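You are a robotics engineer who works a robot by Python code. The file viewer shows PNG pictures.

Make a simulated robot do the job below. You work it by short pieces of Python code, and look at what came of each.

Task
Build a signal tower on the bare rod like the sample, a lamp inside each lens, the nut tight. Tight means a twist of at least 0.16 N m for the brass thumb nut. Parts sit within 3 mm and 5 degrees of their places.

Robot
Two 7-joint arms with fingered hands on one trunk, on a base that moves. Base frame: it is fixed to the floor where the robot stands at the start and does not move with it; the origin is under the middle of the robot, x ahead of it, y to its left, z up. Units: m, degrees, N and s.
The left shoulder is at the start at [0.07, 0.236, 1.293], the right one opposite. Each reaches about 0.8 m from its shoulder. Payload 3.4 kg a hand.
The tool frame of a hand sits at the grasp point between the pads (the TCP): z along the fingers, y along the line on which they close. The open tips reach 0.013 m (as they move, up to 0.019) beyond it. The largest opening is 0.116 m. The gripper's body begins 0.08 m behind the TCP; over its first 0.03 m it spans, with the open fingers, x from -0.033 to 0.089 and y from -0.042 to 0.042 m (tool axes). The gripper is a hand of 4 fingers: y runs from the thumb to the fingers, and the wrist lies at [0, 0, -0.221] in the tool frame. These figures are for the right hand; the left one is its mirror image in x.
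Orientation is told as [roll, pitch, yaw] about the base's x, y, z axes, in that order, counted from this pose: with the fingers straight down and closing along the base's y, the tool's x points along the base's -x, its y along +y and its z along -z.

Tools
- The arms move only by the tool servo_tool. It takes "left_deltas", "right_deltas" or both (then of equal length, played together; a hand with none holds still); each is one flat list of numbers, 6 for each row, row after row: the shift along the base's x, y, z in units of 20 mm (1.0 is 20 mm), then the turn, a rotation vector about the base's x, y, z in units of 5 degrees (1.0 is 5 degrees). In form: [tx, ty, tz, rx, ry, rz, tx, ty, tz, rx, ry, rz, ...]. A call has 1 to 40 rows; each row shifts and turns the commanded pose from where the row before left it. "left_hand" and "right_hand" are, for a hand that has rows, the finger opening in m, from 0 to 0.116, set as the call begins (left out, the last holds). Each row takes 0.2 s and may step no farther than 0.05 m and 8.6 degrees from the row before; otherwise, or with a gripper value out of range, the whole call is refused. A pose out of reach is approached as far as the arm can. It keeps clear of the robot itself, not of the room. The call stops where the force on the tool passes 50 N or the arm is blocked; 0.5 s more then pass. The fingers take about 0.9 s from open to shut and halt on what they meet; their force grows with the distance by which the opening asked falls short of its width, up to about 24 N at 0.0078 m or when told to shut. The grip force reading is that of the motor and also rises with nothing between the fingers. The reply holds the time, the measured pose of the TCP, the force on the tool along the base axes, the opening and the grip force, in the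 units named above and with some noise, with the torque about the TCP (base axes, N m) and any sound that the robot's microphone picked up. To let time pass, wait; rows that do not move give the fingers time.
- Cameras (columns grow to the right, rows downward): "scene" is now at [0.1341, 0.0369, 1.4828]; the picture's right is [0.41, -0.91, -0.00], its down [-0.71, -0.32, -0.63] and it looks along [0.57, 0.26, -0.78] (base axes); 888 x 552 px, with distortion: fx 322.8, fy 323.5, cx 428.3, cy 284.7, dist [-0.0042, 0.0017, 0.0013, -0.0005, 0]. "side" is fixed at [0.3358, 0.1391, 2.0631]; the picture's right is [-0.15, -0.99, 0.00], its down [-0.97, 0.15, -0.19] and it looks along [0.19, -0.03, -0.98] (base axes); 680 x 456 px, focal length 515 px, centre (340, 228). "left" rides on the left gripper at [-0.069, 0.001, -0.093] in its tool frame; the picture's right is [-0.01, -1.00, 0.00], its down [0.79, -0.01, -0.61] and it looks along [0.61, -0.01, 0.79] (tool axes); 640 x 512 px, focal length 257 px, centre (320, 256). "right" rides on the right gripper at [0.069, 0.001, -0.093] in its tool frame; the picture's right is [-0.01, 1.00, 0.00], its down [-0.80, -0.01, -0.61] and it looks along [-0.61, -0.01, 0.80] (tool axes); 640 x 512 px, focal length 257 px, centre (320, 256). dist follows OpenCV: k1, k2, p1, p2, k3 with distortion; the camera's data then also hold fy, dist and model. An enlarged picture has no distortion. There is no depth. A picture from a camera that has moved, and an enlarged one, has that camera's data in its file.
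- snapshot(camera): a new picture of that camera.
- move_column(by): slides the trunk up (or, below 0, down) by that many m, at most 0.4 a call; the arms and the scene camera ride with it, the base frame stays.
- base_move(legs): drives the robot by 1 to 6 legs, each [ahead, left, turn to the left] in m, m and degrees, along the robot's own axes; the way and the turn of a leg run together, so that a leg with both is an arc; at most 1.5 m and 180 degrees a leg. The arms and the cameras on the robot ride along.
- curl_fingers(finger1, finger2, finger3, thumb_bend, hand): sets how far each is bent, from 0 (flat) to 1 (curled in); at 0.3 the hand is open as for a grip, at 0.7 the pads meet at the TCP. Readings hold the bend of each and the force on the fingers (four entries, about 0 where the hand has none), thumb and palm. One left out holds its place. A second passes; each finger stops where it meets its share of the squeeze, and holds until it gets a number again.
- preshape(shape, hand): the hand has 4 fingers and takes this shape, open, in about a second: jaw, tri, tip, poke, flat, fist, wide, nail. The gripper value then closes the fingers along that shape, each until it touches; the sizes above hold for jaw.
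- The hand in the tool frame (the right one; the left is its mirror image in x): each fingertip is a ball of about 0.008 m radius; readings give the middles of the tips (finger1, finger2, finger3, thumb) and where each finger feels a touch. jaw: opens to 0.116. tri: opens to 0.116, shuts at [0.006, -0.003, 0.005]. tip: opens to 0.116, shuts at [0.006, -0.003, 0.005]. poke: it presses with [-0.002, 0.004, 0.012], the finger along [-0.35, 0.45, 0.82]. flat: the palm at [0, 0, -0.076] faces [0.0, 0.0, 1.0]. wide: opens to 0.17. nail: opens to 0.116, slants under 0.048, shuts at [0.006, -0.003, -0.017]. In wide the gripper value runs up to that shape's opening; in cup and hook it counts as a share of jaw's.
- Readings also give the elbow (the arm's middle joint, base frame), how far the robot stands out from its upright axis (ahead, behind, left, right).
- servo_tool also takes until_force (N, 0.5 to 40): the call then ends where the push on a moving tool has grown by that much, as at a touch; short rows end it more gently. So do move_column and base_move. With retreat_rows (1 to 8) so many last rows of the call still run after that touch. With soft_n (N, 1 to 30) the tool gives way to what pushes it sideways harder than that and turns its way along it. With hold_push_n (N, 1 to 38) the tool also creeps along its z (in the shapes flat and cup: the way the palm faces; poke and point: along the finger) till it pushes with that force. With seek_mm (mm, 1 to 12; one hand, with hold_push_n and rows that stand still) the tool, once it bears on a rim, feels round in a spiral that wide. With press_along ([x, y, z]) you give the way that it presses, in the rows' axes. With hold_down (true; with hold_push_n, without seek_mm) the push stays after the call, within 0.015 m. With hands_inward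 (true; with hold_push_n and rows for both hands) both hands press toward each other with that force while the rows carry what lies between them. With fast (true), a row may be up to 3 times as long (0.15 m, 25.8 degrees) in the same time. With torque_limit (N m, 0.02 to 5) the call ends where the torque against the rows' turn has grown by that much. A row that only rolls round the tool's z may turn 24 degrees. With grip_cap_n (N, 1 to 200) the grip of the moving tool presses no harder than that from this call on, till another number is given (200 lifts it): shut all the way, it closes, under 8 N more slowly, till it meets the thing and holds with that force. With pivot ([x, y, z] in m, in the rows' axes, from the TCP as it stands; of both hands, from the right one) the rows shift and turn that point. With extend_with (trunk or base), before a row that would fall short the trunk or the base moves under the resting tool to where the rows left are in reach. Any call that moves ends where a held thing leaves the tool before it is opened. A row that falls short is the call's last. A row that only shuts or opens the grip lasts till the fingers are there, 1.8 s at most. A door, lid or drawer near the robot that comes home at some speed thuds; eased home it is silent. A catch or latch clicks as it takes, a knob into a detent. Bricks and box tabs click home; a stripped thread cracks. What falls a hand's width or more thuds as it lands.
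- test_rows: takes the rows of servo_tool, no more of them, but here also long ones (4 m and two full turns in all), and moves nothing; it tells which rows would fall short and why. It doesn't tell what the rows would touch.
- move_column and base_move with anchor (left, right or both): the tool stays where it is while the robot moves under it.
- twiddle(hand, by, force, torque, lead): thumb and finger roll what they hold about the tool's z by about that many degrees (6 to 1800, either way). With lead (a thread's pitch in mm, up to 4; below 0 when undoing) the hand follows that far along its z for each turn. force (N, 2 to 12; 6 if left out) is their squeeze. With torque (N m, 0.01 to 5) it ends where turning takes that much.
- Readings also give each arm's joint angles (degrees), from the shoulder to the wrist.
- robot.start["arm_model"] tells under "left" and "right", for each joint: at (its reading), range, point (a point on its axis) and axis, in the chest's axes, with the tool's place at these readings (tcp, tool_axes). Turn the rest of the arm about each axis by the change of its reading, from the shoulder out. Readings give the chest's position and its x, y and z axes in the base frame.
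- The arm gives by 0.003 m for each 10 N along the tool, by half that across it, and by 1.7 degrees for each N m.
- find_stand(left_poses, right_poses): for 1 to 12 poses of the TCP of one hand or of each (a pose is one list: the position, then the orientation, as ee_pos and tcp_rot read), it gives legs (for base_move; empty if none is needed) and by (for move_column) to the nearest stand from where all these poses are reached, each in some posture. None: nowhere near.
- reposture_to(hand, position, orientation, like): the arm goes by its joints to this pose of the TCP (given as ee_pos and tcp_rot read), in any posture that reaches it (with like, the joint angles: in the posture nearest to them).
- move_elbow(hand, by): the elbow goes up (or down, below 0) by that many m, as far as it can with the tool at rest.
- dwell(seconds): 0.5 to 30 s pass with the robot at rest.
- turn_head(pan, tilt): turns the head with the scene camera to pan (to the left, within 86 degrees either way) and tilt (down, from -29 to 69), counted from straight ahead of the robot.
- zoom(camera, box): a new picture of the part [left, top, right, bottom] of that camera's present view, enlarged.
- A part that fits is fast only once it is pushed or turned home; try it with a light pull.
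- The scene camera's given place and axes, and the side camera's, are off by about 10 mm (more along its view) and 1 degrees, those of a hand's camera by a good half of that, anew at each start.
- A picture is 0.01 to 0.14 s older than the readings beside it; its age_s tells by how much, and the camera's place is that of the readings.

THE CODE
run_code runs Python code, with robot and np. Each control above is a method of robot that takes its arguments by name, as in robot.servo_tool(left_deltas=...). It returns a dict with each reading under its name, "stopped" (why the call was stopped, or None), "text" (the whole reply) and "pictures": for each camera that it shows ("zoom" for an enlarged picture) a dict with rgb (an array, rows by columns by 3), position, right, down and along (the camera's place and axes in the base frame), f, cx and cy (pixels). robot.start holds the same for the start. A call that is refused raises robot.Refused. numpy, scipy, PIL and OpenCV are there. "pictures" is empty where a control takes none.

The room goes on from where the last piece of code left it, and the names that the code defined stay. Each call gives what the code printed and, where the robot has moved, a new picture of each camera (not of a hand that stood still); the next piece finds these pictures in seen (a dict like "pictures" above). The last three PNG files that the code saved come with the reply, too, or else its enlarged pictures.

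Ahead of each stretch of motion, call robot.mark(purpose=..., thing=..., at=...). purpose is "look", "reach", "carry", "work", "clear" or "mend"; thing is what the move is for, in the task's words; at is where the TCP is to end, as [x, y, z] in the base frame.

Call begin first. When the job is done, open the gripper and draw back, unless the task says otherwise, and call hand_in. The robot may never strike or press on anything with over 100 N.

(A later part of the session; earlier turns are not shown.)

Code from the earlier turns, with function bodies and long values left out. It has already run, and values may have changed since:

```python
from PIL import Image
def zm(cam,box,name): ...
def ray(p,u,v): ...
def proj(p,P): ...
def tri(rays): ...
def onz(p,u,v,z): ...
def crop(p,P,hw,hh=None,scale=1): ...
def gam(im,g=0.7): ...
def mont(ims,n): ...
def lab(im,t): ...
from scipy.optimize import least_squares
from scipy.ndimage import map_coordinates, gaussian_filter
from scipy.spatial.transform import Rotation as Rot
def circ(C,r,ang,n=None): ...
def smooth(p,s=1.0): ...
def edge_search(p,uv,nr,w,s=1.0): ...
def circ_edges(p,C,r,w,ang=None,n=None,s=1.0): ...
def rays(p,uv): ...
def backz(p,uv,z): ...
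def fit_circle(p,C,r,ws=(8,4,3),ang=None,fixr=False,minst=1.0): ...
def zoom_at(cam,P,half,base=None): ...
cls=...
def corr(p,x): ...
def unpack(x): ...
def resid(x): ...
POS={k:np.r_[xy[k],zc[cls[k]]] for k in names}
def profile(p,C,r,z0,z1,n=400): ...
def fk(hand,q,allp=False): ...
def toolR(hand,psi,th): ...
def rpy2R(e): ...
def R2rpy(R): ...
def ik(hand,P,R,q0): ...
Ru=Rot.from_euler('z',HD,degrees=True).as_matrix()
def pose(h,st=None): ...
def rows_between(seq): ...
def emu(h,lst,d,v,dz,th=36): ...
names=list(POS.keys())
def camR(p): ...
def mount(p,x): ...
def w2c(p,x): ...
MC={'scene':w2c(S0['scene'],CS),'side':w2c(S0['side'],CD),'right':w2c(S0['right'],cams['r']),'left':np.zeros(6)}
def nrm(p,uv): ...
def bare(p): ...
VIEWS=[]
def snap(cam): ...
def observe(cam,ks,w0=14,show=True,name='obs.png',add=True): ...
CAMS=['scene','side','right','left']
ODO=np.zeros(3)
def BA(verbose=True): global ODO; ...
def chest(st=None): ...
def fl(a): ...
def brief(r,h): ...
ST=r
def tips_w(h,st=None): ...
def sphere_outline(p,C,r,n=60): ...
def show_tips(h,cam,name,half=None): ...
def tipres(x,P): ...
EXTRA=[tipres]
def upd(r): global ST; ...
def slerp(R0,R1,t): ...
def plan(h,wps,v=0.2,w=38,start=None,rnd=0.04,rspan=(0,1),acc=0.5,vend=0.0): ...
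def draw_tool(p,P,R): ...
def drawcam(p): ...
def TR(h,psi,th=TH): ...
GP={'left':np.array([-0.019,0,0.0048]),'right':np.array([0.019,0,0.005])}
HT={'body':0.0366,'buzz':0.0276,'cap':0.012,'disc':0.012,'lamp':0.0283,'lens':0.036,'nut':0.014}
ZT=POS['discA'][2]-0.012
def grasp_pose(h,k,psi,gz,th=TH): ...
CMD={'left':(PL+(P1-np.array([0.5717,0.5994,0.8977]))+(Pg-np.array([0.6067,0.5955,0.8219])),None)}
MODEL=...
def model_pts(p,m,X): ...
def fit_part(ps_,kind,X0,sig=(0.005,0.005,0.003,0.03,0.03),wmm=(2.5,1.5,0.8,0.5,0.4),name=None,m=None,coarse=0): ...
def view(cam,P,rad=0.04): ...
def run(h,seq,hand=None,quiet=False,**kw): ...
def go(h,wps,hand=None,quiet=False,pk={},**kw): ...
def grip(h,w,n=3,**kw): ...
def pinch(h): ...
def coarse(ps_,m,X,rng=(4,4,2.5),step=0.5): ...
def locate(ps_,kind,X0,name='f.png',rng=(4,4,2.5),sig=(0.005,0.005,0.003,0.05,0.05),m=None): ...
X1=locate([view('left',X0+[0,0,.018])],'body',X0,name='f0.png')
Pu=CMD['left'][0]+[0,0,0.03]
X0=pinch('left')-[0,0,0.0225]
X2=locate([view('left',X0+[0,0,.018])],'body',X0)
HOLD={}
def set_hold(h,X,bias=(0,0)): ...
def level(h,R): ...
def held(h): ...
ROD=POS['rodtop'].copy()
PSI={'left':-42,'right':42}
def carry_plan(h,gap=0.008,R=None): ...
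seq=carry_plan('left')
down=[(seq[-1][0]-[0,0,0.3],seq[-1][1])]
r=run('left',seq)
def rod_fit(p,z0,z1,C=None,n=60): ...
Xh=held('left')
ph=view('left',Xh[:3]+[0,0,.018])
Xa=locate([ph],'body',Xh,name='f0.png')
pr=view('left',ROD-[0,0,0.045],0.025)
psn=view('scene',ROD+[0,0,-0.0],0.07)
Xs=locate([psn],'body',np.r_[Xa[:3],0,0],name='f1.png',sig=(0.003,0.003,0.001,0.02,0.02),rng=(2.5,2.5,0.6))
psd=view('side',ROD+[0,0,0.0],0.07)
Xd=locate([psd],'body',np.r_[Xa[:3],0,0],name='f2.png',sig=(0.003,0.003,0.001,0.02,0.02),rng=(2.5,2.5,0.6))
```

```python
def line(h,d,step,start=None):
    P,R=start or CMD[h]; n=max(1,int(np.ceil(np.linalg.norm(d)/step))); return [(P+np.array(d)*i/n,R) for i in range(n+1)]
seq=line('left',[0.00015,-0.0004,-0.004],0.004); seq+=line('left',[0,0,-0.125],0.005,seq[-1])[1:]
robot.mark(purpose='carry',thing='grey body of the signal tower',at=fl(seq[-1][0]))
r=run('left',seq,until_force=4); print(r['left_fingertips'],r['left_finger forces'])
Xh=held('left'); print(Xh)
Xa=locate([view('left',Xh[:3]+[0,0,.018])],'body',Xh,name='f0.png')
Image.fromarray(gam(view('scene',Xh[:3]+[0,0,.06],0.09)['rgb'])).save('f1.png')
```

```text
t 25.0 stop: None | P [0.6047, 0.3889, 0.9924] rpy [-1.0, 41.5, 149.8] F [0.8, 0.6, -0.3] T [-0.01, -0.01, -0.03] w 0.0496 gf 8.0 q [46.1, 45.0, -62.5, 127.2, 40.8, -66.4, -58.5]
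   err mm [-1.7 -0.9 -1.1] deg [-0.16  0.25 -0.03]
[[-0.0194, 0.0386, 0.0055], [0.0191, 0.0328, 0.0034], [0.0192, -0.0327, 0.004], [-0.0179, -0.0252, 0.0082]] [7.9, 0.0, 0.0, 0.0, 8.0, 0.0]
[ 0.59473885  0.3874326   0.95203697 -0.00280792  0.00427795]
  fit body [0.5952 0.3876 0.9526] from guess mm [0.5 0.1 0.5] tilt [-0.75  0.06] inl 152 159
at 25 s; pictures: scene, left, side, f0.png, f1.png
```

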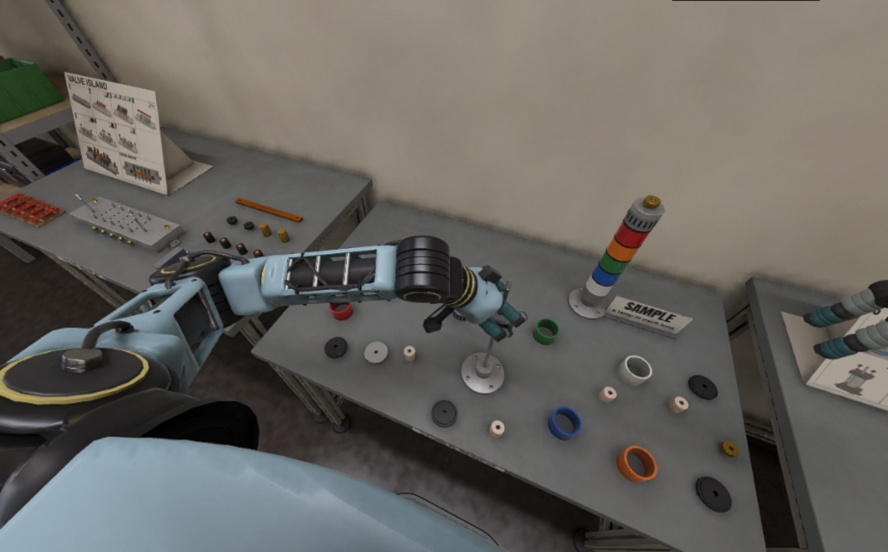

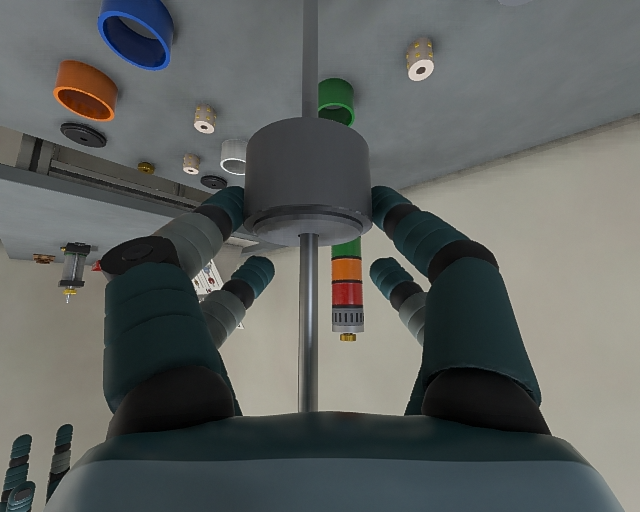

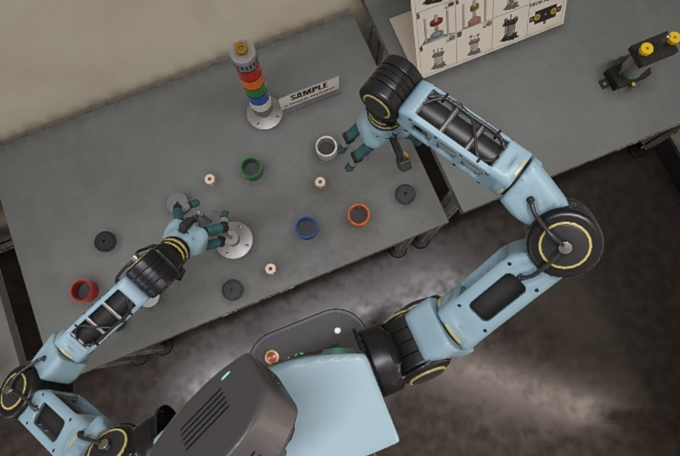

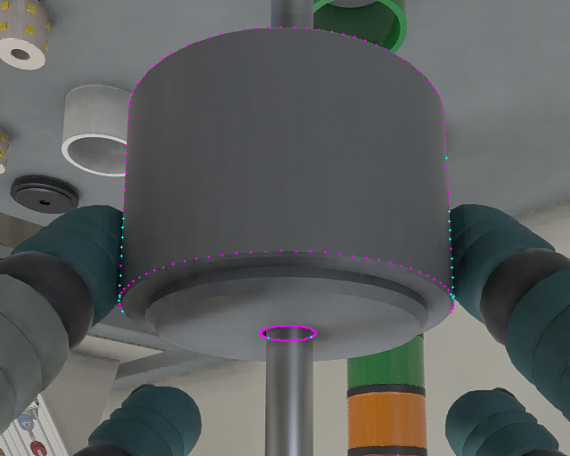

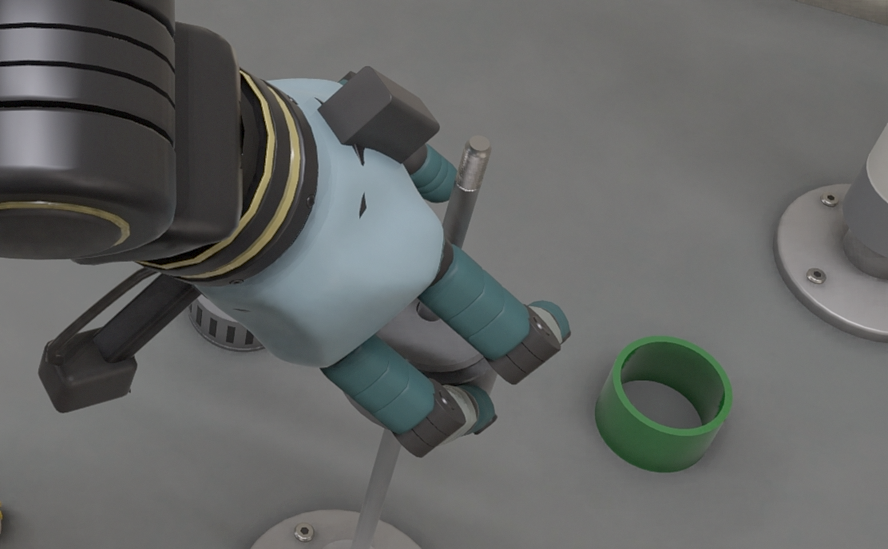

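```python
def bottom_cmd(h):
    P,R=CMD[h]; return (P+R@HOLD[h][0])[2]
def slide(h,zseat,what,above=0.007,f=3,extra=0.006,dxy=(0,0)):
    d=bottom_cmd(h)-zseat
    robot.mark(purpose='carry',thing=what,at=fl(CMD[h][0]-[0,0,d]))
    if d>above+0.012:
        r=go(h,[(CMD[h][0]+[dxy[0],dxy[1],-(d-above)],None)],pk=dict(v=0.08,acc=0.2))
        if r['stopped']: return r
    r=run(h,line(h,[0,0,-(bottom_cmd(h)-zseat+extra)],0.002),until_force=f)
    print('   bottom by reading',held(h)[:3].round(4),'seat',round(zseat,4),r[h+'_finger forces'])
    return r
ZS0=POS['rodbase'][2]
r=slide('left',ZS0,'grey body of the signal tower')
Xh=held('left')
Xa=locate([view('left',Xh[:3]+[0,0,.012],0.045)],'body',Xh,name='f0.png')
```

```text
t 28.0 stop: None | P [0.6082, 0.3909, 0.8264] rpy [-1.0, 41.7, 149.7] F [0.6, 0.2, -0.9] T [0.0, 0.0, 0.03] w 0.0494 gf 8.6 q [32.0, 40.0, -71.3, 107.0, 22.4, -44.2, -59.4]
   err mm [ 1.8  1.1 -0.6] deg [-0.26  0.07 -0.13]
t 29.8 stop: stopped in row 7 (left hand): the force on the tool changed by as much as was asked; the commanded pose now lies on the row's line, as far along as the tool got | P [0.6061, 0.389, 0.8201] rpy [-1.0, 41.5, 149.9] F [0.3, -0.2, 0.4] T [0.06, 0.02, -0.03] w 0.0493 gf 8.0 q [31.6, 39.6, -71.5, 106.0, 21.9, -43.4, -59.4]
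   err mm [-0.3 -0.8  6.1] deg [-0.16  0.24  0.07]
   bottom by reading [0.5961 0.3875 0.7797] seat 0.7796 [8.0, 0.0, 0.1, 0.0, 8.3, 0.0]
  fit body [0.5964 0.388  0.7801] from guess mm [0.2 0.5 0.4] tilt [0.11 0.96] inl 129 148
at 30 s; pictures: scene, left, side, f0.png
```

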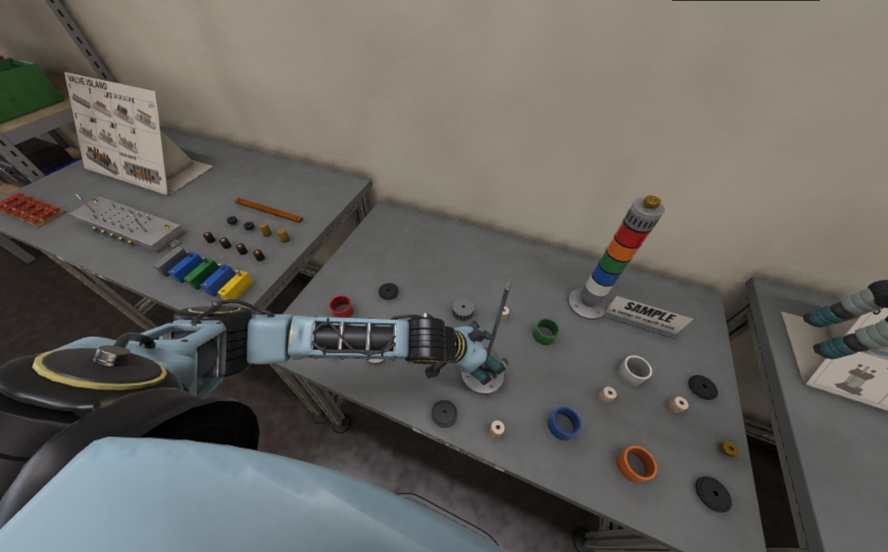

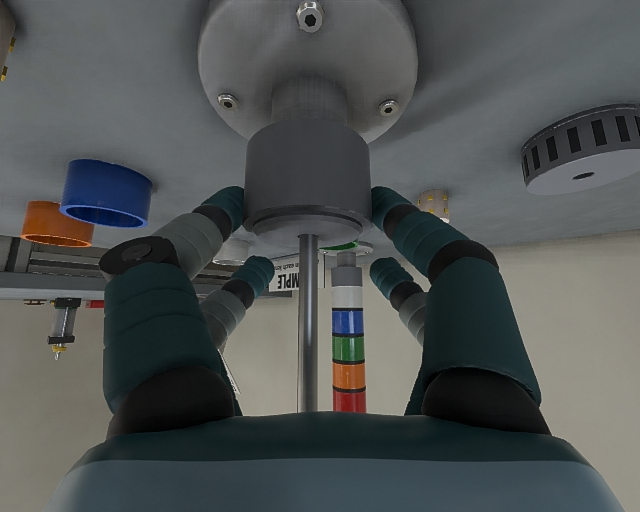

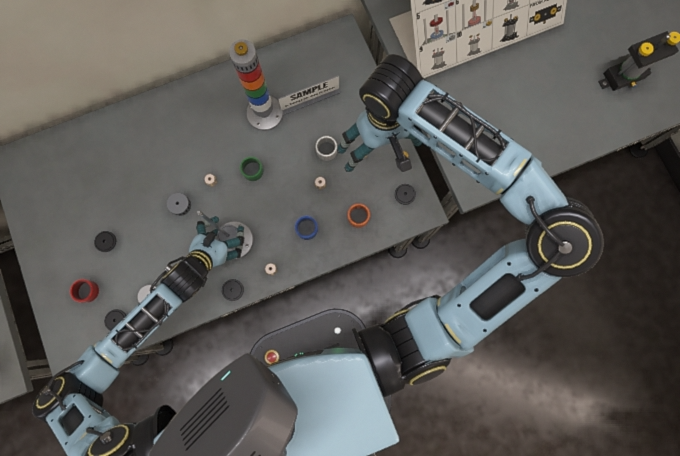

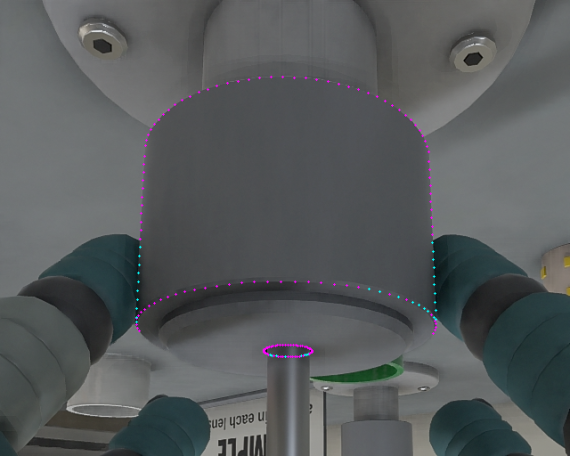

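```python
def run(h,seq,hand=None,quiet=False,**kw):
    rows=rows_between(seq); r=None
    for i in range(0,len(rows),240):
        a={h+'_deltas':rows[i:i+240]}
        if hand is not None and i==0: a[h+'_hand']=hand
        r=upd(robot.servo_tool(**a,**kw))
        if r['stopped']: break
    P,R=pose(h)
    if not quiet:
        brief(r,h); print('   err mm',((P-seq[-1][0])*1000).round(1),'deg',np.degrees(Rot.from_matrix(R@seq[-1][1].T).as_rotvec()).round(2))
    if r['stopped']:
        best=None
        for (A,Ra),(B,Rb) in zip(seq[:-1],seq[1:]):
            t=np.clip((P-A)@(B-A)/max(1e-12,(B-A)@(B-A)),0,1); Q=A+t*(B-A); e=np.linalg.norm(P-Q)
            if best is None or e<best[0]: best=(e,Q,slerp(Ra,Rb,t))
        CMD[h]=best[1:] if 'lies on the row' in r['stopped'] else (P,R)
    else: CMD[h]=seq[-1]
    return r
CMD['left']=(np.r_[seq[-1][0][:2],pose('left')[0][2]],seq[-1][1])
ONTAB=set(k for k in POS if cls[k] in HT)-{'body'}
TOWER=[ZS0+0.0366]
RAD={'lamp':0.0135,'nut':0.0135}
def hand_spheres(h,w):
    s=1 if h=='right' else -1; S=[]; y=w/2+0.008; yk=0.03+0.55*y
    for x in(-0.019,0.019):
        for sg in(-1,1):
            for t in np.linspace(0,1,4): S.append([x,sg*(y+(yk-y)*t),0.005-0.03*t,0.009+0.002*t])
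            for t in(0.33,0.66,1): S.append([x,sg*(yk+(0.03-yk)*t),-0.025-0.05*t,0.012])
    for x in(-0.018,0.018):
        for yy in(-0.027,0,0.027):
            for z in(-0.091,-0.11): S.append([x,yy,z,0.016])
    S+=[[s*0.079,0,-0.107,0.018],[s*0.055,0,-0.12,0.012],[-s*0.039,0,-0.104,0.012],[0,0,-0.14,0.04],[0,0,-0.18,0.045],[0,0,-0.221,0.055]]
    return np.array(S)
def clearance(h,seq,w,skip=(),tower=True,part=None):
    S=hand_spheres(h,w); best={}
    obs_=[(k,POS[k][:2],RAD.get(cls[k],0.028),ZT+HT[cls[k]]) for k in ONTAB if k not in skip]+[('sample',POS['samptop'][:2],0.029,1.08),('foot',ROD[:2],0.05,ZT+0.01)]
    if tower: obs_+=[('rod',ROD[:2],0.004,ROD[2]),('tower',ROD[:2],0.028,TOWER[0])]
    if part is not None:
        b,a=HOLD[h]; rr=RAD.get(part,0.028); e1=np.cross(a,[0,1,0]); e2=np.cross(a,e1)
        S=np.r_[S,[[*(b+rr*(np.cos(t)*e1+np.sin(t)*e2)*f),0] for t in np.linspace(0,6.28,16) for f in(0.5,1)]]
    for (A,Ra),(B,Rb) in zip(seq[:-1],seq[1:]):
        for t in(0,0.33,0.66,1):
            Wd=A+(B-A)*t+S[:,:3]@slerp(Ra,Rb,t).T
            for k,c,rr,zt in obs_:
                dr=np.hypot(*(Wd[:,:2]-c).T)-rr; dz=Wd[:,2]-zt
                d=np.where((dr>0)|(dz>0),np.hypot(np.maximum(dr,0),np.maximum(dz,0)),np.maximum(dr,dz))-S[:,3]
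                best[k]=min(best.get(k,9),d.min())
    o=sorted(best.items(),key=lambda a:a[1])[:4]; print('  clear',[(k,round(v*1000)) for k,v in o]); return o[0][1]
GZ={'body':0.023,'lens':0.023,'lamp':0.017,'disc':0.0088,'buzz':0.017,'cap':0.0095,'nut':0.0095}
GPSI={'discA':-10,'discB':-5,'discC':-45,'lampA':-25,'lampC':-50,'red':-5,'buzz':-25,'cap':-20,'lampB':35,'lampD':10,'lampE':-5,'white':3,'blue':25,'green':20,'orange':12,'discD':0,'discE':-5,'nut':-5}
def hover_pose(h,k,up=0.05):
    P,R=grasp_pose(h,k,GPSI[k],GZ[cls[k]]); return P+[0,0,up],R
def back_dir(R):
    z=R[:,2].copy(); z[2]=0; return -z/np.linalg.norm(z)
def retreat_plan(h,Pt,Rt,back=0.085,rise=0.02,mid=None):
    P,R=CMD[h]; w1=P+back_dir(R)*back+[0,0,rise]
    wp=[(w1,None)]+([(mid,None)] if mid is not None else [])+[(Pt,Rt)]
    L=sum(np.linalg.norm(b-a) for a,b in zip([P]+[w[0] for w in wp[:-1]],[w[0] for w in wp]))
    return plan(h,wp,start=CMD[h],v=0.18,rspan=(min(0.7,0.8*back/L),1),rnd=0.03)
Ph,Rh=hover_pose('left','discA',0.07)
seq=retreat_plan('left',Ph,Rh); c=clearance('left',seq,0.076); print(len(seq))
PR,RR=hover_pose('right','lampB',0.12); PR=PR+back_dir(RR)*0.03
cp,cR=chest()
qR,e,mg=ik('right',cR.T@(PR-cp),cR.T@RR,np.array([15,45,-60,120,20,-60,-50.])); print(qR.round(0),e,mg)
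sq=[]
for t in np.linspace(0,1,11):
    qq=np.array(ST['right_joint angles'])*(1-t)+qR*t; p,r_,pts=fk('right',qq,True); sq.append((cp+cR@p,cR@r_)); print(sq[-1][0].round(3),end=' ')
clearance('right',sq,0.116)
if c>0.004:
    robot.mark(purpose='clear',thing='grey body of the signal tower',at=fl(Ph))
    grip('left',0.076,n=1); r=run('left',seq)
```

```text
clear [('tower', 3), ('rod', 16), ('foot', 44), ('lampA', 46)]
14
[  5.  43. -62. 139.  -2. -67. -49.] 0.0016686729564363032 5.009304577787304
[0.637 0.024 1.187] [ 0.648 -0.03   1.132] [ 0.647 -0.068  1.072] [ 0.638 -0.087  1.012] [ 0.625 -0.084  0.955] [ 0.609 -0.059  0.904] [ 0.592 -0.013  0.865] [0.574 0.05  0.84 ] [0.552 0.126 0.835] [0.525 0.208 0.853] [0.491 0.288 0.893]   clear [('orange', 45), ('blue', 56), ('lampB', 75), ('discD', 93)]
at 30 s; pictures: none, as the robot has not moved
```

```python
c=clearance('left',seq,0.08)
robot.mark(purpose='clear',thing='grey body of the signal tower',at=fl(Ph))
grip('left',0.08,n=1); r=run('left',seq)
PR=POS['lampB']+Ru@np.array([0.02,-0.10,0.20]); RR=TR('right',25)
cp,cR=chest()
qR,e,mg=ik('right',cR.T@(PR-cp),cR.T@RR,np.array([25,60,-55,120,30,-60,-50.])); print(qR.round(0),e,mg)
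sq=[]
for t in np.linspace(0,1,11):
    qq=np.array(ST['right_joint angles'])*(1-t)+qR*t; p,r_,pts=fk('right',qq,True); sq.append((cp+cR@p,cR@r_)); print(sq[-1][0].round(3),end=' ')
c=clearance('right',sq,0.116)
if c>0.08 and e<0.1 and mg>6:
    robot.mark(purpose='reach',thing='lamp',at=fl(PR))
    r=upd(robot.reposture_to(hand='right',position=fl(PR),orientation=fl(R2rpy(RR)),like=fl(qR))); brief(r,'right'); CMD['right']=(PR,RR)
```

```text
clear [('tower', 5), ('rod', 16), ('foot', 44), ('lampA', 46)]
t 31.3 stop: None | P [0.606, 0.3889, 0.8201] rpy [-1.0, 41.5, 149.9] F [0.4, -0.5, 0.6] T [-0.01, 0.0, -0.02] w 0.0824 gf 0.0 q [31.5, 39.6, -71.5, 106.0, 21.8, -43.3, -59.4]
   err mm [-0.4 -0.9  0. ] deg [-0.16  0.24  0.07]
   tips [[-0.019, 0.0534, 0.005], [0.0187, 0.0486, 0.0053], [0.0187, -0.0486, 0.0052], [-0.0178, -0.0482, 0.0047]] [0.1, 0.1, 0.0, 0.0, 0.0, 0.0]
t 34.4 stop: None | P [0.4492, 0.7101, 0.8359] rpy [0.0, 41.9, -177.3] F [0.8, 0.7, -0.4] T [0.0, -0.01, 0.02] w 0.081 gf 0.1 q [2.1, 95.7, -59.7, 119.8, -27.8, -20.8, 20.5]
   err mm [-0.8  1.9  0.9] deg [-0.   0.1  0.2]
[ 114.   47. -147.  144.   15.  -52.   14.] 32.51478035253931 2.842170943040401e-14
[0.636 0.026 1.189] [ 0.647 -0.04   1.153] [ 0.65  -0.075  1.106] [ 0.652 -0.074  1.055] [ 0.658 -0.038  1.011] [0.662 0.021 0.982] [0.659 0.091 0.968] [0.644 0.157 0.965] [0.619 0.207 0.964] [0.591 0.23  0.959] [0.569 0.221 0.951]   clear [('rod', 83), ('blue', 150), ('tower', 152), ('orange', 156)]
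at 34 s; pictures: scene, left, side
```

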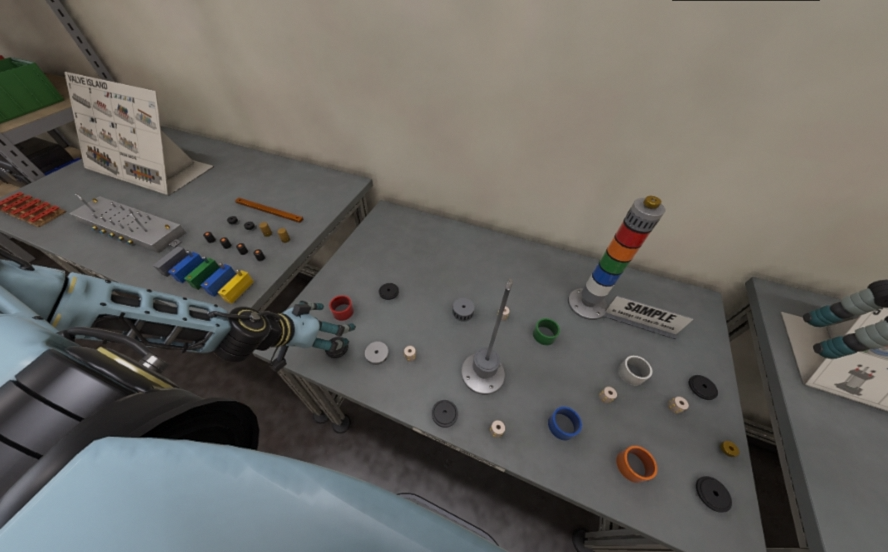

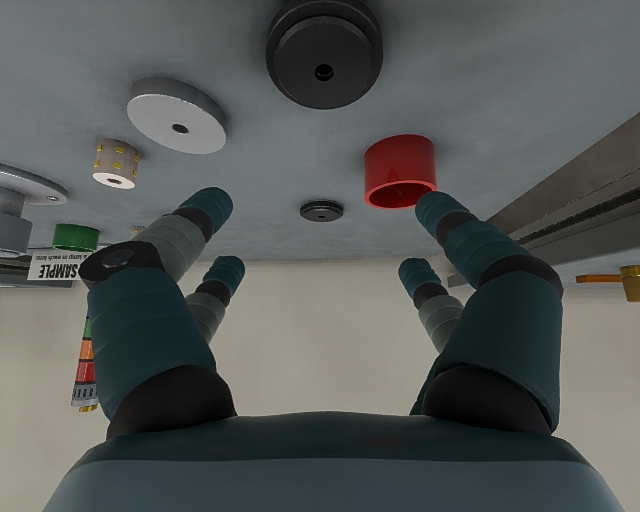

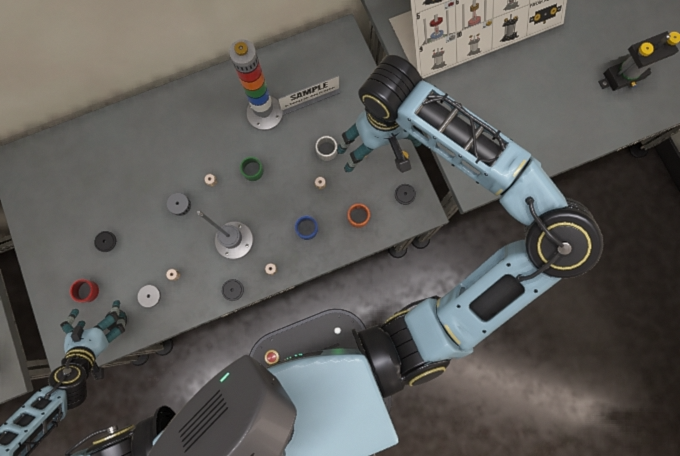

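```python
V=observe('left',['discA','cap','lampA','discB'],w0=4,show=False)
cp,cR=chest()
PR=np.r_[ROD[:2],0.94]+Ru@np.array([-0.02,-0.16,0]); RR=TR('right',32)
qR,e,mg=ik('right',cR.T@(PR-cp),cR.T@RR,np.array([25,60,-55,120,30,-60,-50.])); print(qR.round(0),e,mg)
sq=[]
for t in np.linspace(0,1,11):
    qq=np.array(ST['right_joint angles'])*(1-t)+qR*t; p,r_,pts=fk('right',qq,True); sq.append((cp+cR@p,cR@r_)); print(sq[-1][0].round(3),end=' ')
c=clearance('right',sq,0.116)
if c>0.06 and e<0.1 and mg>4:
    robot.mark(purpose='reach',thing='lamp',at=fl(PR))
    r=upd(robot.reposture_to(hand='right',position=fl(PR),orientation=fl(R2rpy(RR)),like=fl(qR))); brief(r,'right'); CMD['right']=(PR,RR)
    V=observe('right',['blue','green','lampC','buzz','rodtop','samptop','lampB'],w0=5,name='o1.png')
```

```text
discA [0.1 0.8] d 9.3 n 120 e 0.02 
cap [0.2 0.4] d 9.2 n 120 e 0.06 
lampA [ 1.5 -1. ] d 8.9 n 119 e 0.16 
discB [2.  0.9] d 9.2 n 120 e 0.06 
[ 29.  61. -58. 134.  29. -56. -49.] 0.0012117040547475568 9.741147065698215
[0.636 0.026 1.189] [ 0.65  -0.017  1.155] [ 0.658 -0.048  1.116] [ 0.662 -0.064  1.075] [ 0.664 -0.064  1.035] [ 0.665 -0.048  0.997] [ 0.664 -0.015  0.965] [0.661 0.032 0.941] [0.653 0.091 0.929] [0.637 0.158 0.928] [0.611 0.228 0.94 ]   clear [('rod', 90), ('blue', 128), ('orange', 134), ('tower', 137)]
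t 37.7 stop: None | P [0.6116, 0.2283, 0.9386] rpy [0.1, -41.9, 44.5] F [0.7, -0.2, 0.2] T [0.03, -0.01, 0.0] w 0.116 gf 0.3 q [28.5, 61.8, -57.8, 134.8, 28.9, -56.1, -49.4]
blue out
green [ 1.5 -1.1] d 55.6 n 120 e 0.06 
lampC [ 1.5 -1.4] d 8.9 n 120 e 0.10 
buzz [ 1.4 -2. ] d 8.8 n 120 e 0.11 
numpy/_core/fromnumeric.py:3860: RuntimeWarning: Mean of empty slice.
  return _methods._mean(a, axis=axis, dtype=dtype,
numpy/_core/_methods.py:144: RuntimeWarning: invalid value encountered in scalar divide
  ret = ret.dtype.type(ret / rcount)
rodtop [ 0.6 -4.3] d 6.0 n 0 e nan BAD
samptop [ 0.8 -5.3] d 25.3 n 32 e 0.10 BAD
lampB out
at 38 s; pictures: scene, right, side, o1.png
```

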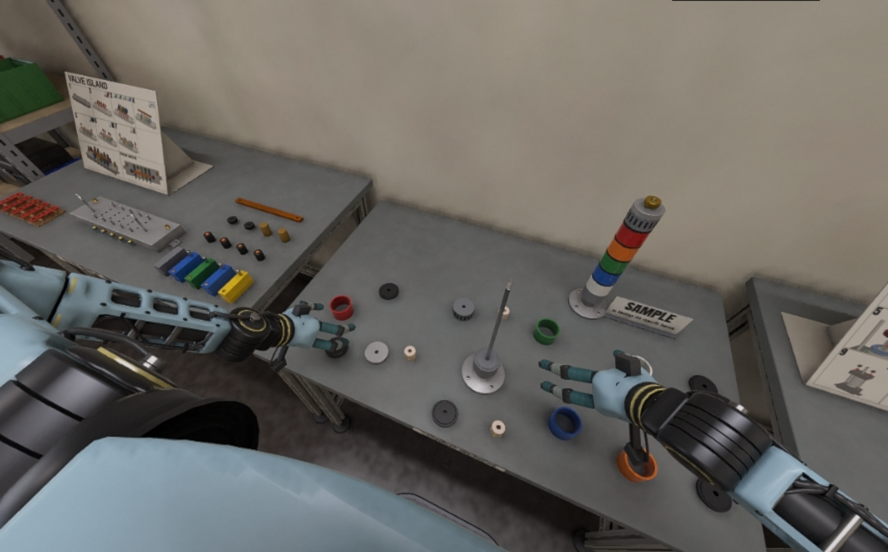

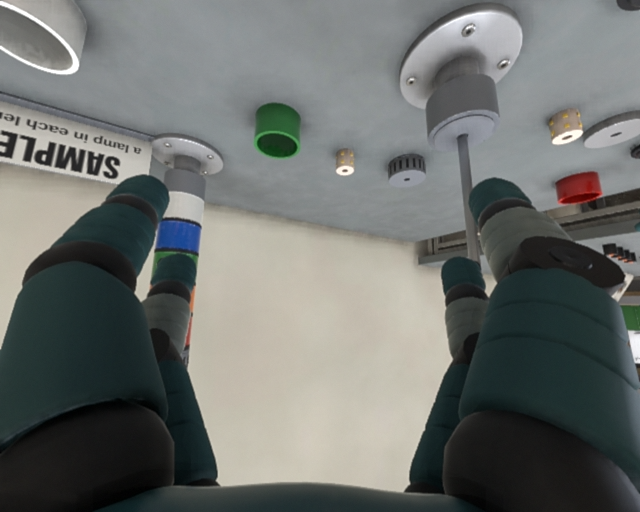

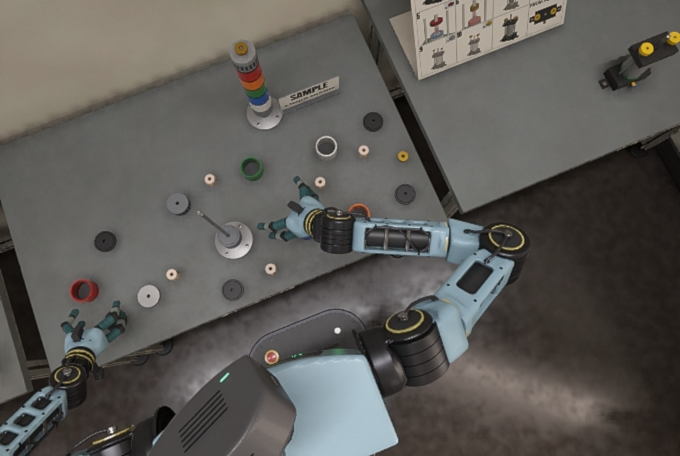

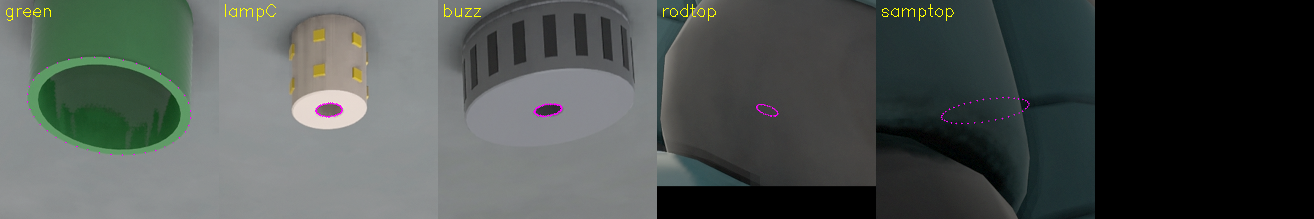

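```python
import inspect
def BA(verbose=True):
    global ODO
    cl=sorted(set(cls[k] for k in names)); nV=len(VIEWS)
    x0=np.r_[np.concatenate([MC[c] for c in CAMS]),ODO,[np.mean([POS[k][2] for k in names if cls[k]==c]) for c in cl],np.concatenate([POS[k][:2] for k in names]),np.concatenate([V.get('n',np.zeros(6)) for V in VIEWS])]
    i1=27;i2=i1+len(cl);i3=i2+2*len(names)
    ci=np.array([cl.index(cls[k]) for k in names])
    pre=[(np.array(V['p']['position']),camR(V['p']),np.array([names.index(k) for k in V['obs']],int),np.array([o[0] for o in V['obs'].values()]).reshape(-1,2),np.array([o[1] for o in V['obs'].values()])) for V in VIEWS]
    it,ib=names.index('rodtop'),names.index('rodbase')
    def res(x,split=False):
        P=np.c_[x[i2:i3].reshape(-1,2),x[i1:i2][ci]]; r=[];per=[]
        for j,V in enumerate(VIEWS):
            t,R,idx,ob,sg=pre[j]; m=x[6*CAMS.index(V['cam']):][:6]+x[i3+6*j:][:6]
            t=t+R@m[:3]; R=R@Rot.from_rotvec(m[3:]).as_matrix()
            if V.get('old') and V['cam']!='side':
                Rz=Rot.from_rotvec([0,0,x[26]]).as_matrix(); t=Rz@t+[x[24],x[25],0]; R=Rz@R
            c=(P[idx]-t)@R; e=(c[:,:2]/c[:,2:]-ob)/sg[:,None]; r.append(e.ravel()); per.append(e)
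            r.append(x[i3+6*j:][:6]/np.r_[[0.0008]*3,[np.radians(0.12)]*3])
        for j,c in enumerate(CAMS):
            sp,sa=(0.008,0.6) if j<2 else (0.004,0.4)
            r.append(x[6*j:6*j+6]/np.r_[sp,sp,sp*(2 if j<2 else 1.5),[np.radians(sa)]*3])
        r.append(x[24:27]/[0.005,0.005,0.004]); r.append((P[it,:2]-P[ib,:2])/0.0003)
        for fn in EXTRA: r.append(np.atleast_1d(fn(x,P)))
        return (P,per) if split else np.concatenate(r)
    s=least_squares(res,x0,x_scale=0.003,loss='soft_l1',f_scale=2)
    P,per=res(s.x,True)
    print('cost',round(s.cost,1),'n',len(s.fun),'shift of rod',((P[it]-POS['rodtop'])*1000).round(1))
    for j,c in enumerate(CAMS): MC[c]=s.x[6*j:6*j+6].copy(); print(c,(MC[c][:3]*1000).round(1),np.degrees(MC[c][3:]).round(2))
    ODO=s.x[24:27].copy()
    for j,V in enumerate(VIEWS): V['n']=s.x[i3+6*j:][:6].copy()
    for j,k in enumerate(names): POS[k]=P[j].copy()
    print([(V['cam'],(V['n'][:3]*1000).round(1).tolist(),float(np.abs(e).max().round(1))) for V,e in zip(VIEWS,per)])
    print('rod',POS['rodtop'].round(4),POS['rodbase'].round(4),{c:round(float(z),4) for c,z in zip(cl,s.x[i1:i2])})
BA()
ROD=POS['rodtop'].copy(); ROD[:2]=(POS['rodtop'][:2]+POS['rodbase'][:2])/2; ZT=POS['discA'][2]-0.012; ZS0=POS['rodbase'][2]
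NAME={'lamp':'lamp','disc':'black disc','buzz':'slotted grey buzzer','cap':'light grey cap','nut':'brass thumb nut'}
def nm(k): return NAME.get(cls[k],k+' lens')
OPEN={'lamp':0.046,'nut':0.046}
def ok_rows(h,seq):
    t=robot.test_rows(**{h+'_deltas':rows_between(seq)[:240]})['text'].split('\n')[0]; print('  test:',t); return 'every row' in t
def check_at(h,k):
    B=np.r_[POS[k][:2],ZT]; kind=cls[k]
    X=locate([view(h,B+[0,0,HT[kind]/2],0.04 if kind not in RAD else 0.026)],kind,B,name='f0.png',rng=(3,3,2.5),sig=(0.004,0.004,0.002,0.002,0.002))
    P,R=pose(h); d=P+R@GP[h]-X[:3]; b=-back_dir(R); print('  pinch-part: ahead %.1f left %.1f up %.1f'%(d@b*1000,d@np.cross([0,0,1],b)*1000,d[2]*1000))
    return X,d
h,k='right','lampB'
Pg,Rg=grasp_pose(h,k,GPSI[k],GZ[cls[k]])
seq=plan(h,[(Pg+[0,0,0.045],None),(Pg,Rg)],start=CMD[h],v=0.15,rspan=(0,0.7),rnd=0.03)
if clearance(h,seq,0.05)>0.003 and ok_rows(h,seq):
    robot.mark(purpose='reach',thing=nm(k),at=fl(Pg)); r=run(h,seq,hand=0.046); print(r[h+'_fingertips'])
    Xt,d=check_at(h,k)
```

```text
cost 20.3 n 301 shift of rod [ 0.  -0.3  0.1]
scene [  8.1   5.4 -27. ] [ 0.08 -0.32  0.12]
side [-1.4  6.  -1.6] [ 0.01 -0.37  0.37]
right [ 1.   2.  11.5] [ 0.02  0.05 -1.07]
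left [-0.5  2.5 -4.6] [-0.03  0.2  -0.34]
[('scene', [-0.0, -0.2, 0.1], 0.5), ('side', [-0.0, 0.1, -0.0], 0.5), ('right', [-0.1, -0.2, -0.1], 0.5), ('scene', [0.1, 0.2, -0.2], 0.4), ('right', [0.2, 0.2, 0.2], 0.5), ('left', [-1.2, 0.4, -0.4], 0.5), ('left', [-0.7, 0.6, -0.2], 0.6), ('left', [-0.1, -0.5, 0.7], 0.3), ('left', [-0.6, -0.4, 0.6], 0.2), ('right', [0.7, -0.0, -0.2], 0.2)]
rod [0.5966 0.3887 1.0742] [0.5966 0.3886 0.7794] {'body': 0.7763, 'buzz': 0.7669, 'cap': 0.7511, 'disc': 0.7515, 'lamp': 0.768, 'lens': 0.7756, 'nut': 0.754, 'rodbase': 0.7794, 'rodtop': 1.0742, 'samptop': 1.0777}
  clear [('lampB', 11), ('discC', 42), ('blue', 51), ('foot', 51)]
  test: every row is in reach
t 40.0 stop: None | P [0.512, 0.3082, 0.7716] rpy [0.1, -41.8, 47.1] F [1.5, -0.5, 0.5] T [-0.01, -0.03, 0.01] w 0.0452 gf 0.2 q [11.3, 37.6, -72.3, 112.4, -9.7, -48.6, -39.2]
   err mm [ 0.2 -1.4 -1.3] deg [-0.1   0.19 -0.33]
[[0.0184, 0.0312, 0.0057], [-0.0191, 0.0311, 0.0052], [-0.0194, -0.0308, 0.005], [0.0192, -0.0305, 0.0046]]
  fit lamp [0.5044 0.3023 0.7394] from guess mm [-0.1  0.6 -0.1] tilt [ 0.03 -0.05] inl 152 200
  pinch-part: ahead -1.3 left -1.6 up 15.8
at 40 s; pictures: scene, right, side, f0.png
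```

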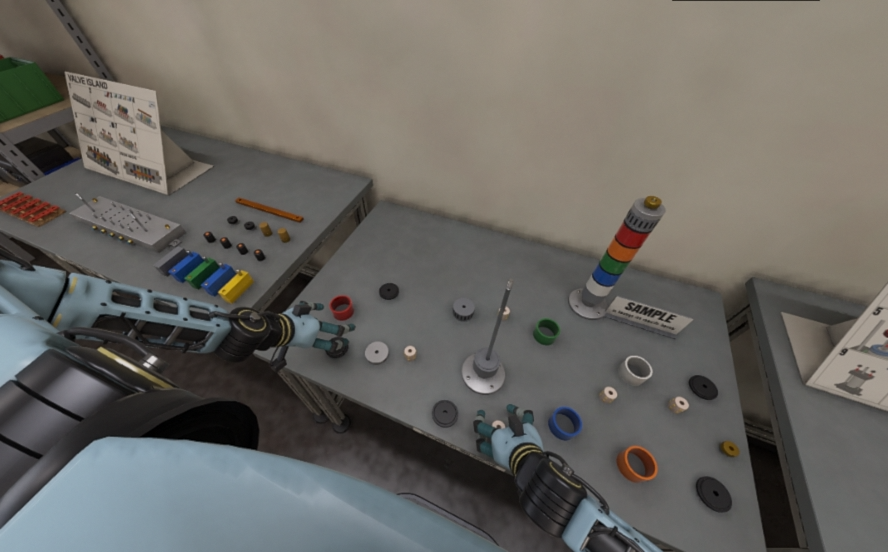

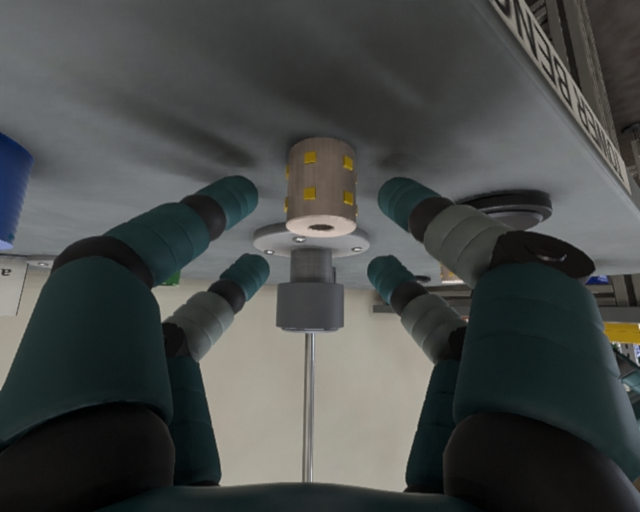

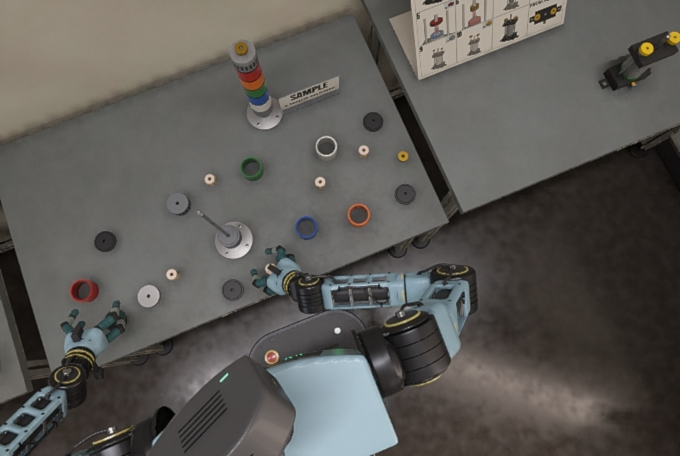

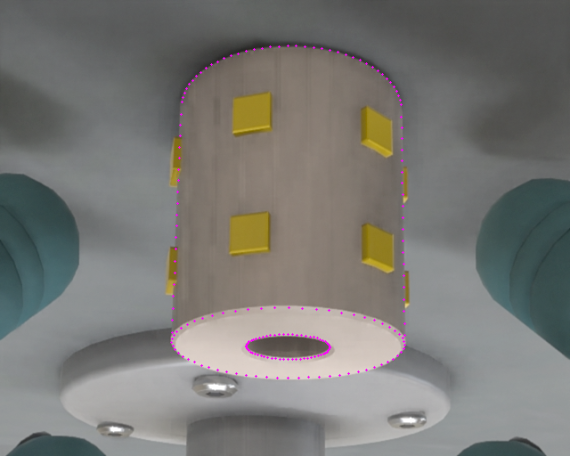

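```python
def centre(h,k,d,tol=0.001):
    e=np.r_[-d[:2],GZ[cls[k]]-d[2]]
    if np.linalg.norm(e[:2])>tol or abs(e[2])>0.0015:
        robot.mark(purpose='reach',thing=nm(k),at=fl(CMD[h][0]+e)); run(h,line(h,e,0.01))
centre(h,k,d)
Xt,d=check_at(h,k)
r=grip(h,0.0,n=1,grip_cap_n=14)
X0=np.r_[pinch(h)[:2],Xt[2]]
X1=locate([view(h,X0+[0,0,.014],0.026)],'lamp',X0,name='f1.png')
```

```text
t 40.7 stop: None | P [0.5113, 0.3094, 0.7741] rpy [0.1, -41.7, 47.1] F [0.5, -0.4, -1.0] T [-0.01, 0.0, 0.01] w 0.0452 gf 0.1 q [11.5, 37.2, -72.3, 112.4, -9.4, -49.1, -39.4]
   err mm [-0.2 -2.2 -0. ] deg [-0.17  0.26 -0.33]
  fit lamp [0.5043 0.3028 0.7383] from guess mm [-0.2  1.1 -1.2] tilt [ 0.04 -0.05] inl 154 199
  pinch-part: ahead -1.2 left -0.6 up 19.5
t 42.4 stop: None | P [0.5114, 0.3101, 0.7723] rpy [0.1, -41.7, 47.1] F [-1.0, 0.1, -0.3] T [-0.01, 0.0, -0.01] w 0.0146 gf 6.7 q [11.4, 37.1, -72.3, 112.3, -9.5, -49.0, -39.4]
   err mm [-0.1 -1.5 -1.8] deg [-0.17  0.26 -0.33]
   tips [[0.0191, 0.0201, 0.0039], [-0.0188, 0.0068, 0.0051], [-0.0185, -0.0072, 0.0051], [0.0192, -0.0195, 0.005]] [0.4, 0.1, 0.1, 0.0, 0.3, 0.0]
  fit lamp [0.5032 0.3037 0.7388] from guess mm [-0.2  1.7  0.6] tilt [ 1.73 -0.99] inl 160 193
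at 42 s; pictures: scene, right, side, f0.png, f1.png
```

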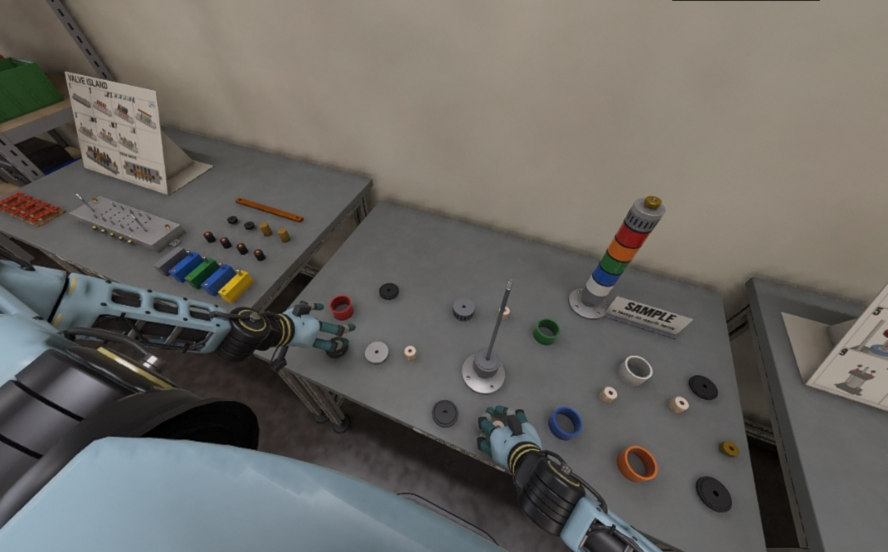

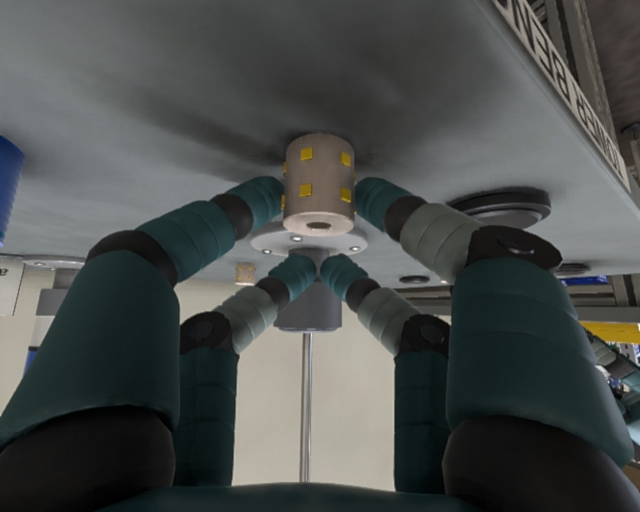

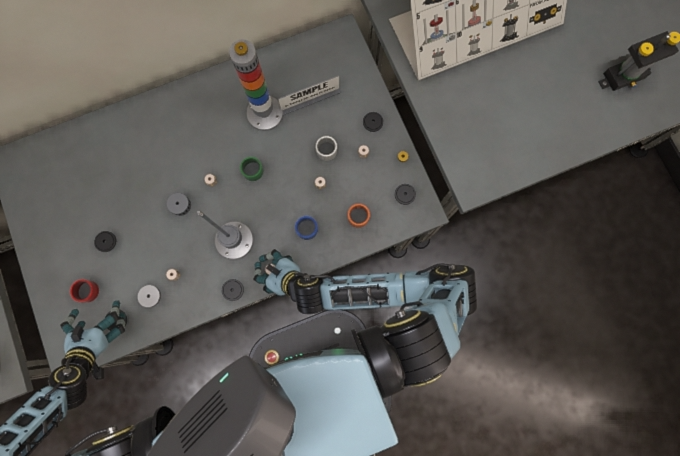

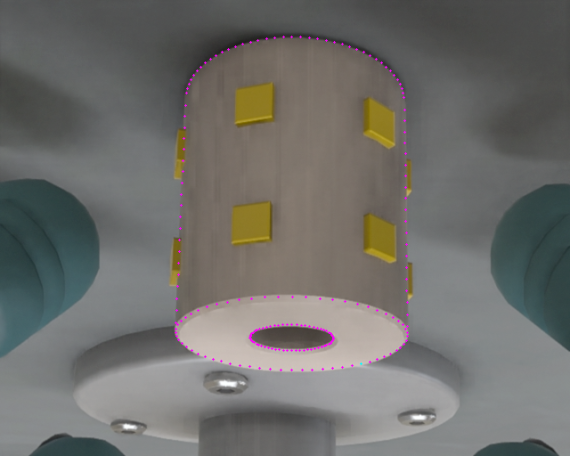

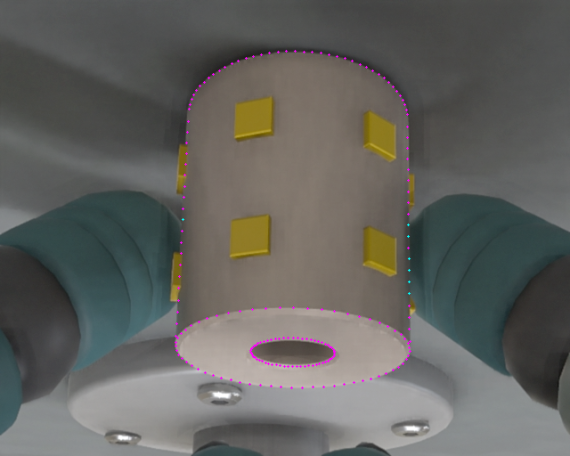

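```python
for i in range(3):
    r=upd(robot.dwell(seconds=0.5)); print(r['time_s'],r['right_ee_pos'],r['right_tcp_rot'],r['left_ee_pos'],r['chest position'],r['right_width'],r['right_finger_force'],r['right_finger forces'],r['right_fingertips'])
    X1=locate([view(h,X0+[0,0,.014],0.026)],'lamp',X0,name='f1.png'); print('   part-TCP',(X1[:3]-pose(h)[0]).round(4))
print(r['text'])
```

```text
42.9 [0.5115, 0.3101, 0.7723] [0.1, -41.7, 47.1] [0.4505, 0.7108, 0.8356] [0.1643, 0.2538, 1.2447] 0.0156 14.2 [12.2, 0.0, 0.0, 0.0, 12.2, 0.0] [[0.0185, 0.0176, 0.0038], [-0.0181, 0.0047, 0.0035], [-0.0196, -0.0044, 0.0035], [0.0191, -0.0178, 0.0036]]
  fit lamp [0.5031 0.3031 0.7396] from guess mm [-0.3  1.1  1.4] tilt [ 1.89 -1.68] inl 150 187
   part-TCP [-0.0084 -0.007  -0.0327]
43.4 [0.5115, 0.31, 0.7721] [0.1, -41.7, 47.1] [0.4506, 0.711, 0.8356] [0.1642, 0.2538, 1.2447] 0.0156 13.9 [12.4, 0.0, 0.1, 0.1, 12.3, 0.1] [[0.0185, 0.0176, 0.0038], [-0.0181, 0.0047, 0.0035], [-0.0196, -0.0044, 0.0035], [0.0191, -0.0178, 0.0036]]
  fit lamp [0.5038 0.3028 0.7402] from guess mm [0.3 0.8 2. ] tilt [ 1.76 -1.79] inl 155 186
   part-TCP [-0.0077 -0.0072 -0.0319]
43.9 [0.5114, 0.3101, 0.7723] [0.1, -41.7, 47.1] [0.4504, 0.7108, 0.8357] [0.1642, 0.2538, 1.2447] 0.0156 14.0 [12.4, 0.0, 0.0, 0.0, 12.3, 0.0] [[0.0185, 0.0176, 0.0038], [-0.0181, 0.0047, 0.0035], [-0.0196, -0.0044, 0.0035], [0.0191, -0.0178, 0.0036]]
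  fit lamp [0.5037 0.3029 0.7404] from guess mm [0.3 0.8 2.1] tilt [ 1.78 -1.81] inl 154 186
   part-TCP [-0.0077 -0.0072 -0.0319]
time_s: 43.9
left_ee_pos: [0.4504, 0.7108, 0.8357]
left_tcp_rot: [0.1, 41.9, -177.5]
left_wrist_force: [0.2, 0.0, -0.3]
left_mean force: [0.07, 0.19, -0.28]
left_wrist_torque: [-0.01, 0.0, 0.02]
left_width: 0.081
left_finger_force: 0.1
left_shape: tip
left_bend: [0.42, 0.42, 0.42, 0.42]
left_finger forces: [0.0, 0.0, 0.0, 0.0, 0.0, 0.0]
left_fingertips: [[-0.0186, 0.0481, 0.0045], [0.0192, 0.0476, 0.0045], [0.0185, -0.0485, 0.0056], [-0.0178, -0.0482, 0.0047]]
left_joint angles: [2.0, 95.5, -59.7, 119.8, -27.5, -21.0, 20.1]
left_elbow: [0.1335, 0.7691, 1.2451]
right_ee_pos: [0.5114, 0.3101, 0.7723]
right_tcp_rot: [0.1, -41.7, 47.1]
right_wrist_force: [0.7, 0.2, -1.1]
right_mean force: [0.21, 0.05, 0.21]
right_wrist_torque: [-0.02, 0.0, 0.01]
right_width: 0.0156
right_finger_force: 14.0
right_shape: jaw
right_bend: [0.64, 0.72, 0.72, 0.62]
right_finger forces: [12.4, 0.0, 0.0, 0.0, 12.3, 0.0]
right_fingertips: [[0.0185, 0.0176, 0.0038], [-0.0181, 0.0047, 0.0035], [-0.0196, -0.0044, 0.0035], [0.0191, -0.0178, 0.0036]]
right_touch: [[0.0189, 0.0127, 0.0042], -, -, [0.0181, -0.0112, 0.0041]]
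right_joint angles: [11.4, 37.1, -72.3, 112.3, -9.5, -49.0, -39.4]
right_elbow: [0.3675, -0.0923, 1.0162]
trunk travel left (down, up): [-0.751, 0.189]
robot x, y, heading: [0.1601, 0.2535, 12.6]
stands out: [0.418, 0.263, 0.575, 0.446]
chest position: [0.1642, 0.2538, 1.2447]
chest axes: [[0.9761, 0.2172, -0.0012], [-0.2172, 0.9761, -0.001], [0.001, 0.0013, 1.0]]
head pan, tilt: [24.1, 50.9]
at 44 s; pictures: scene, side, f1.png
```

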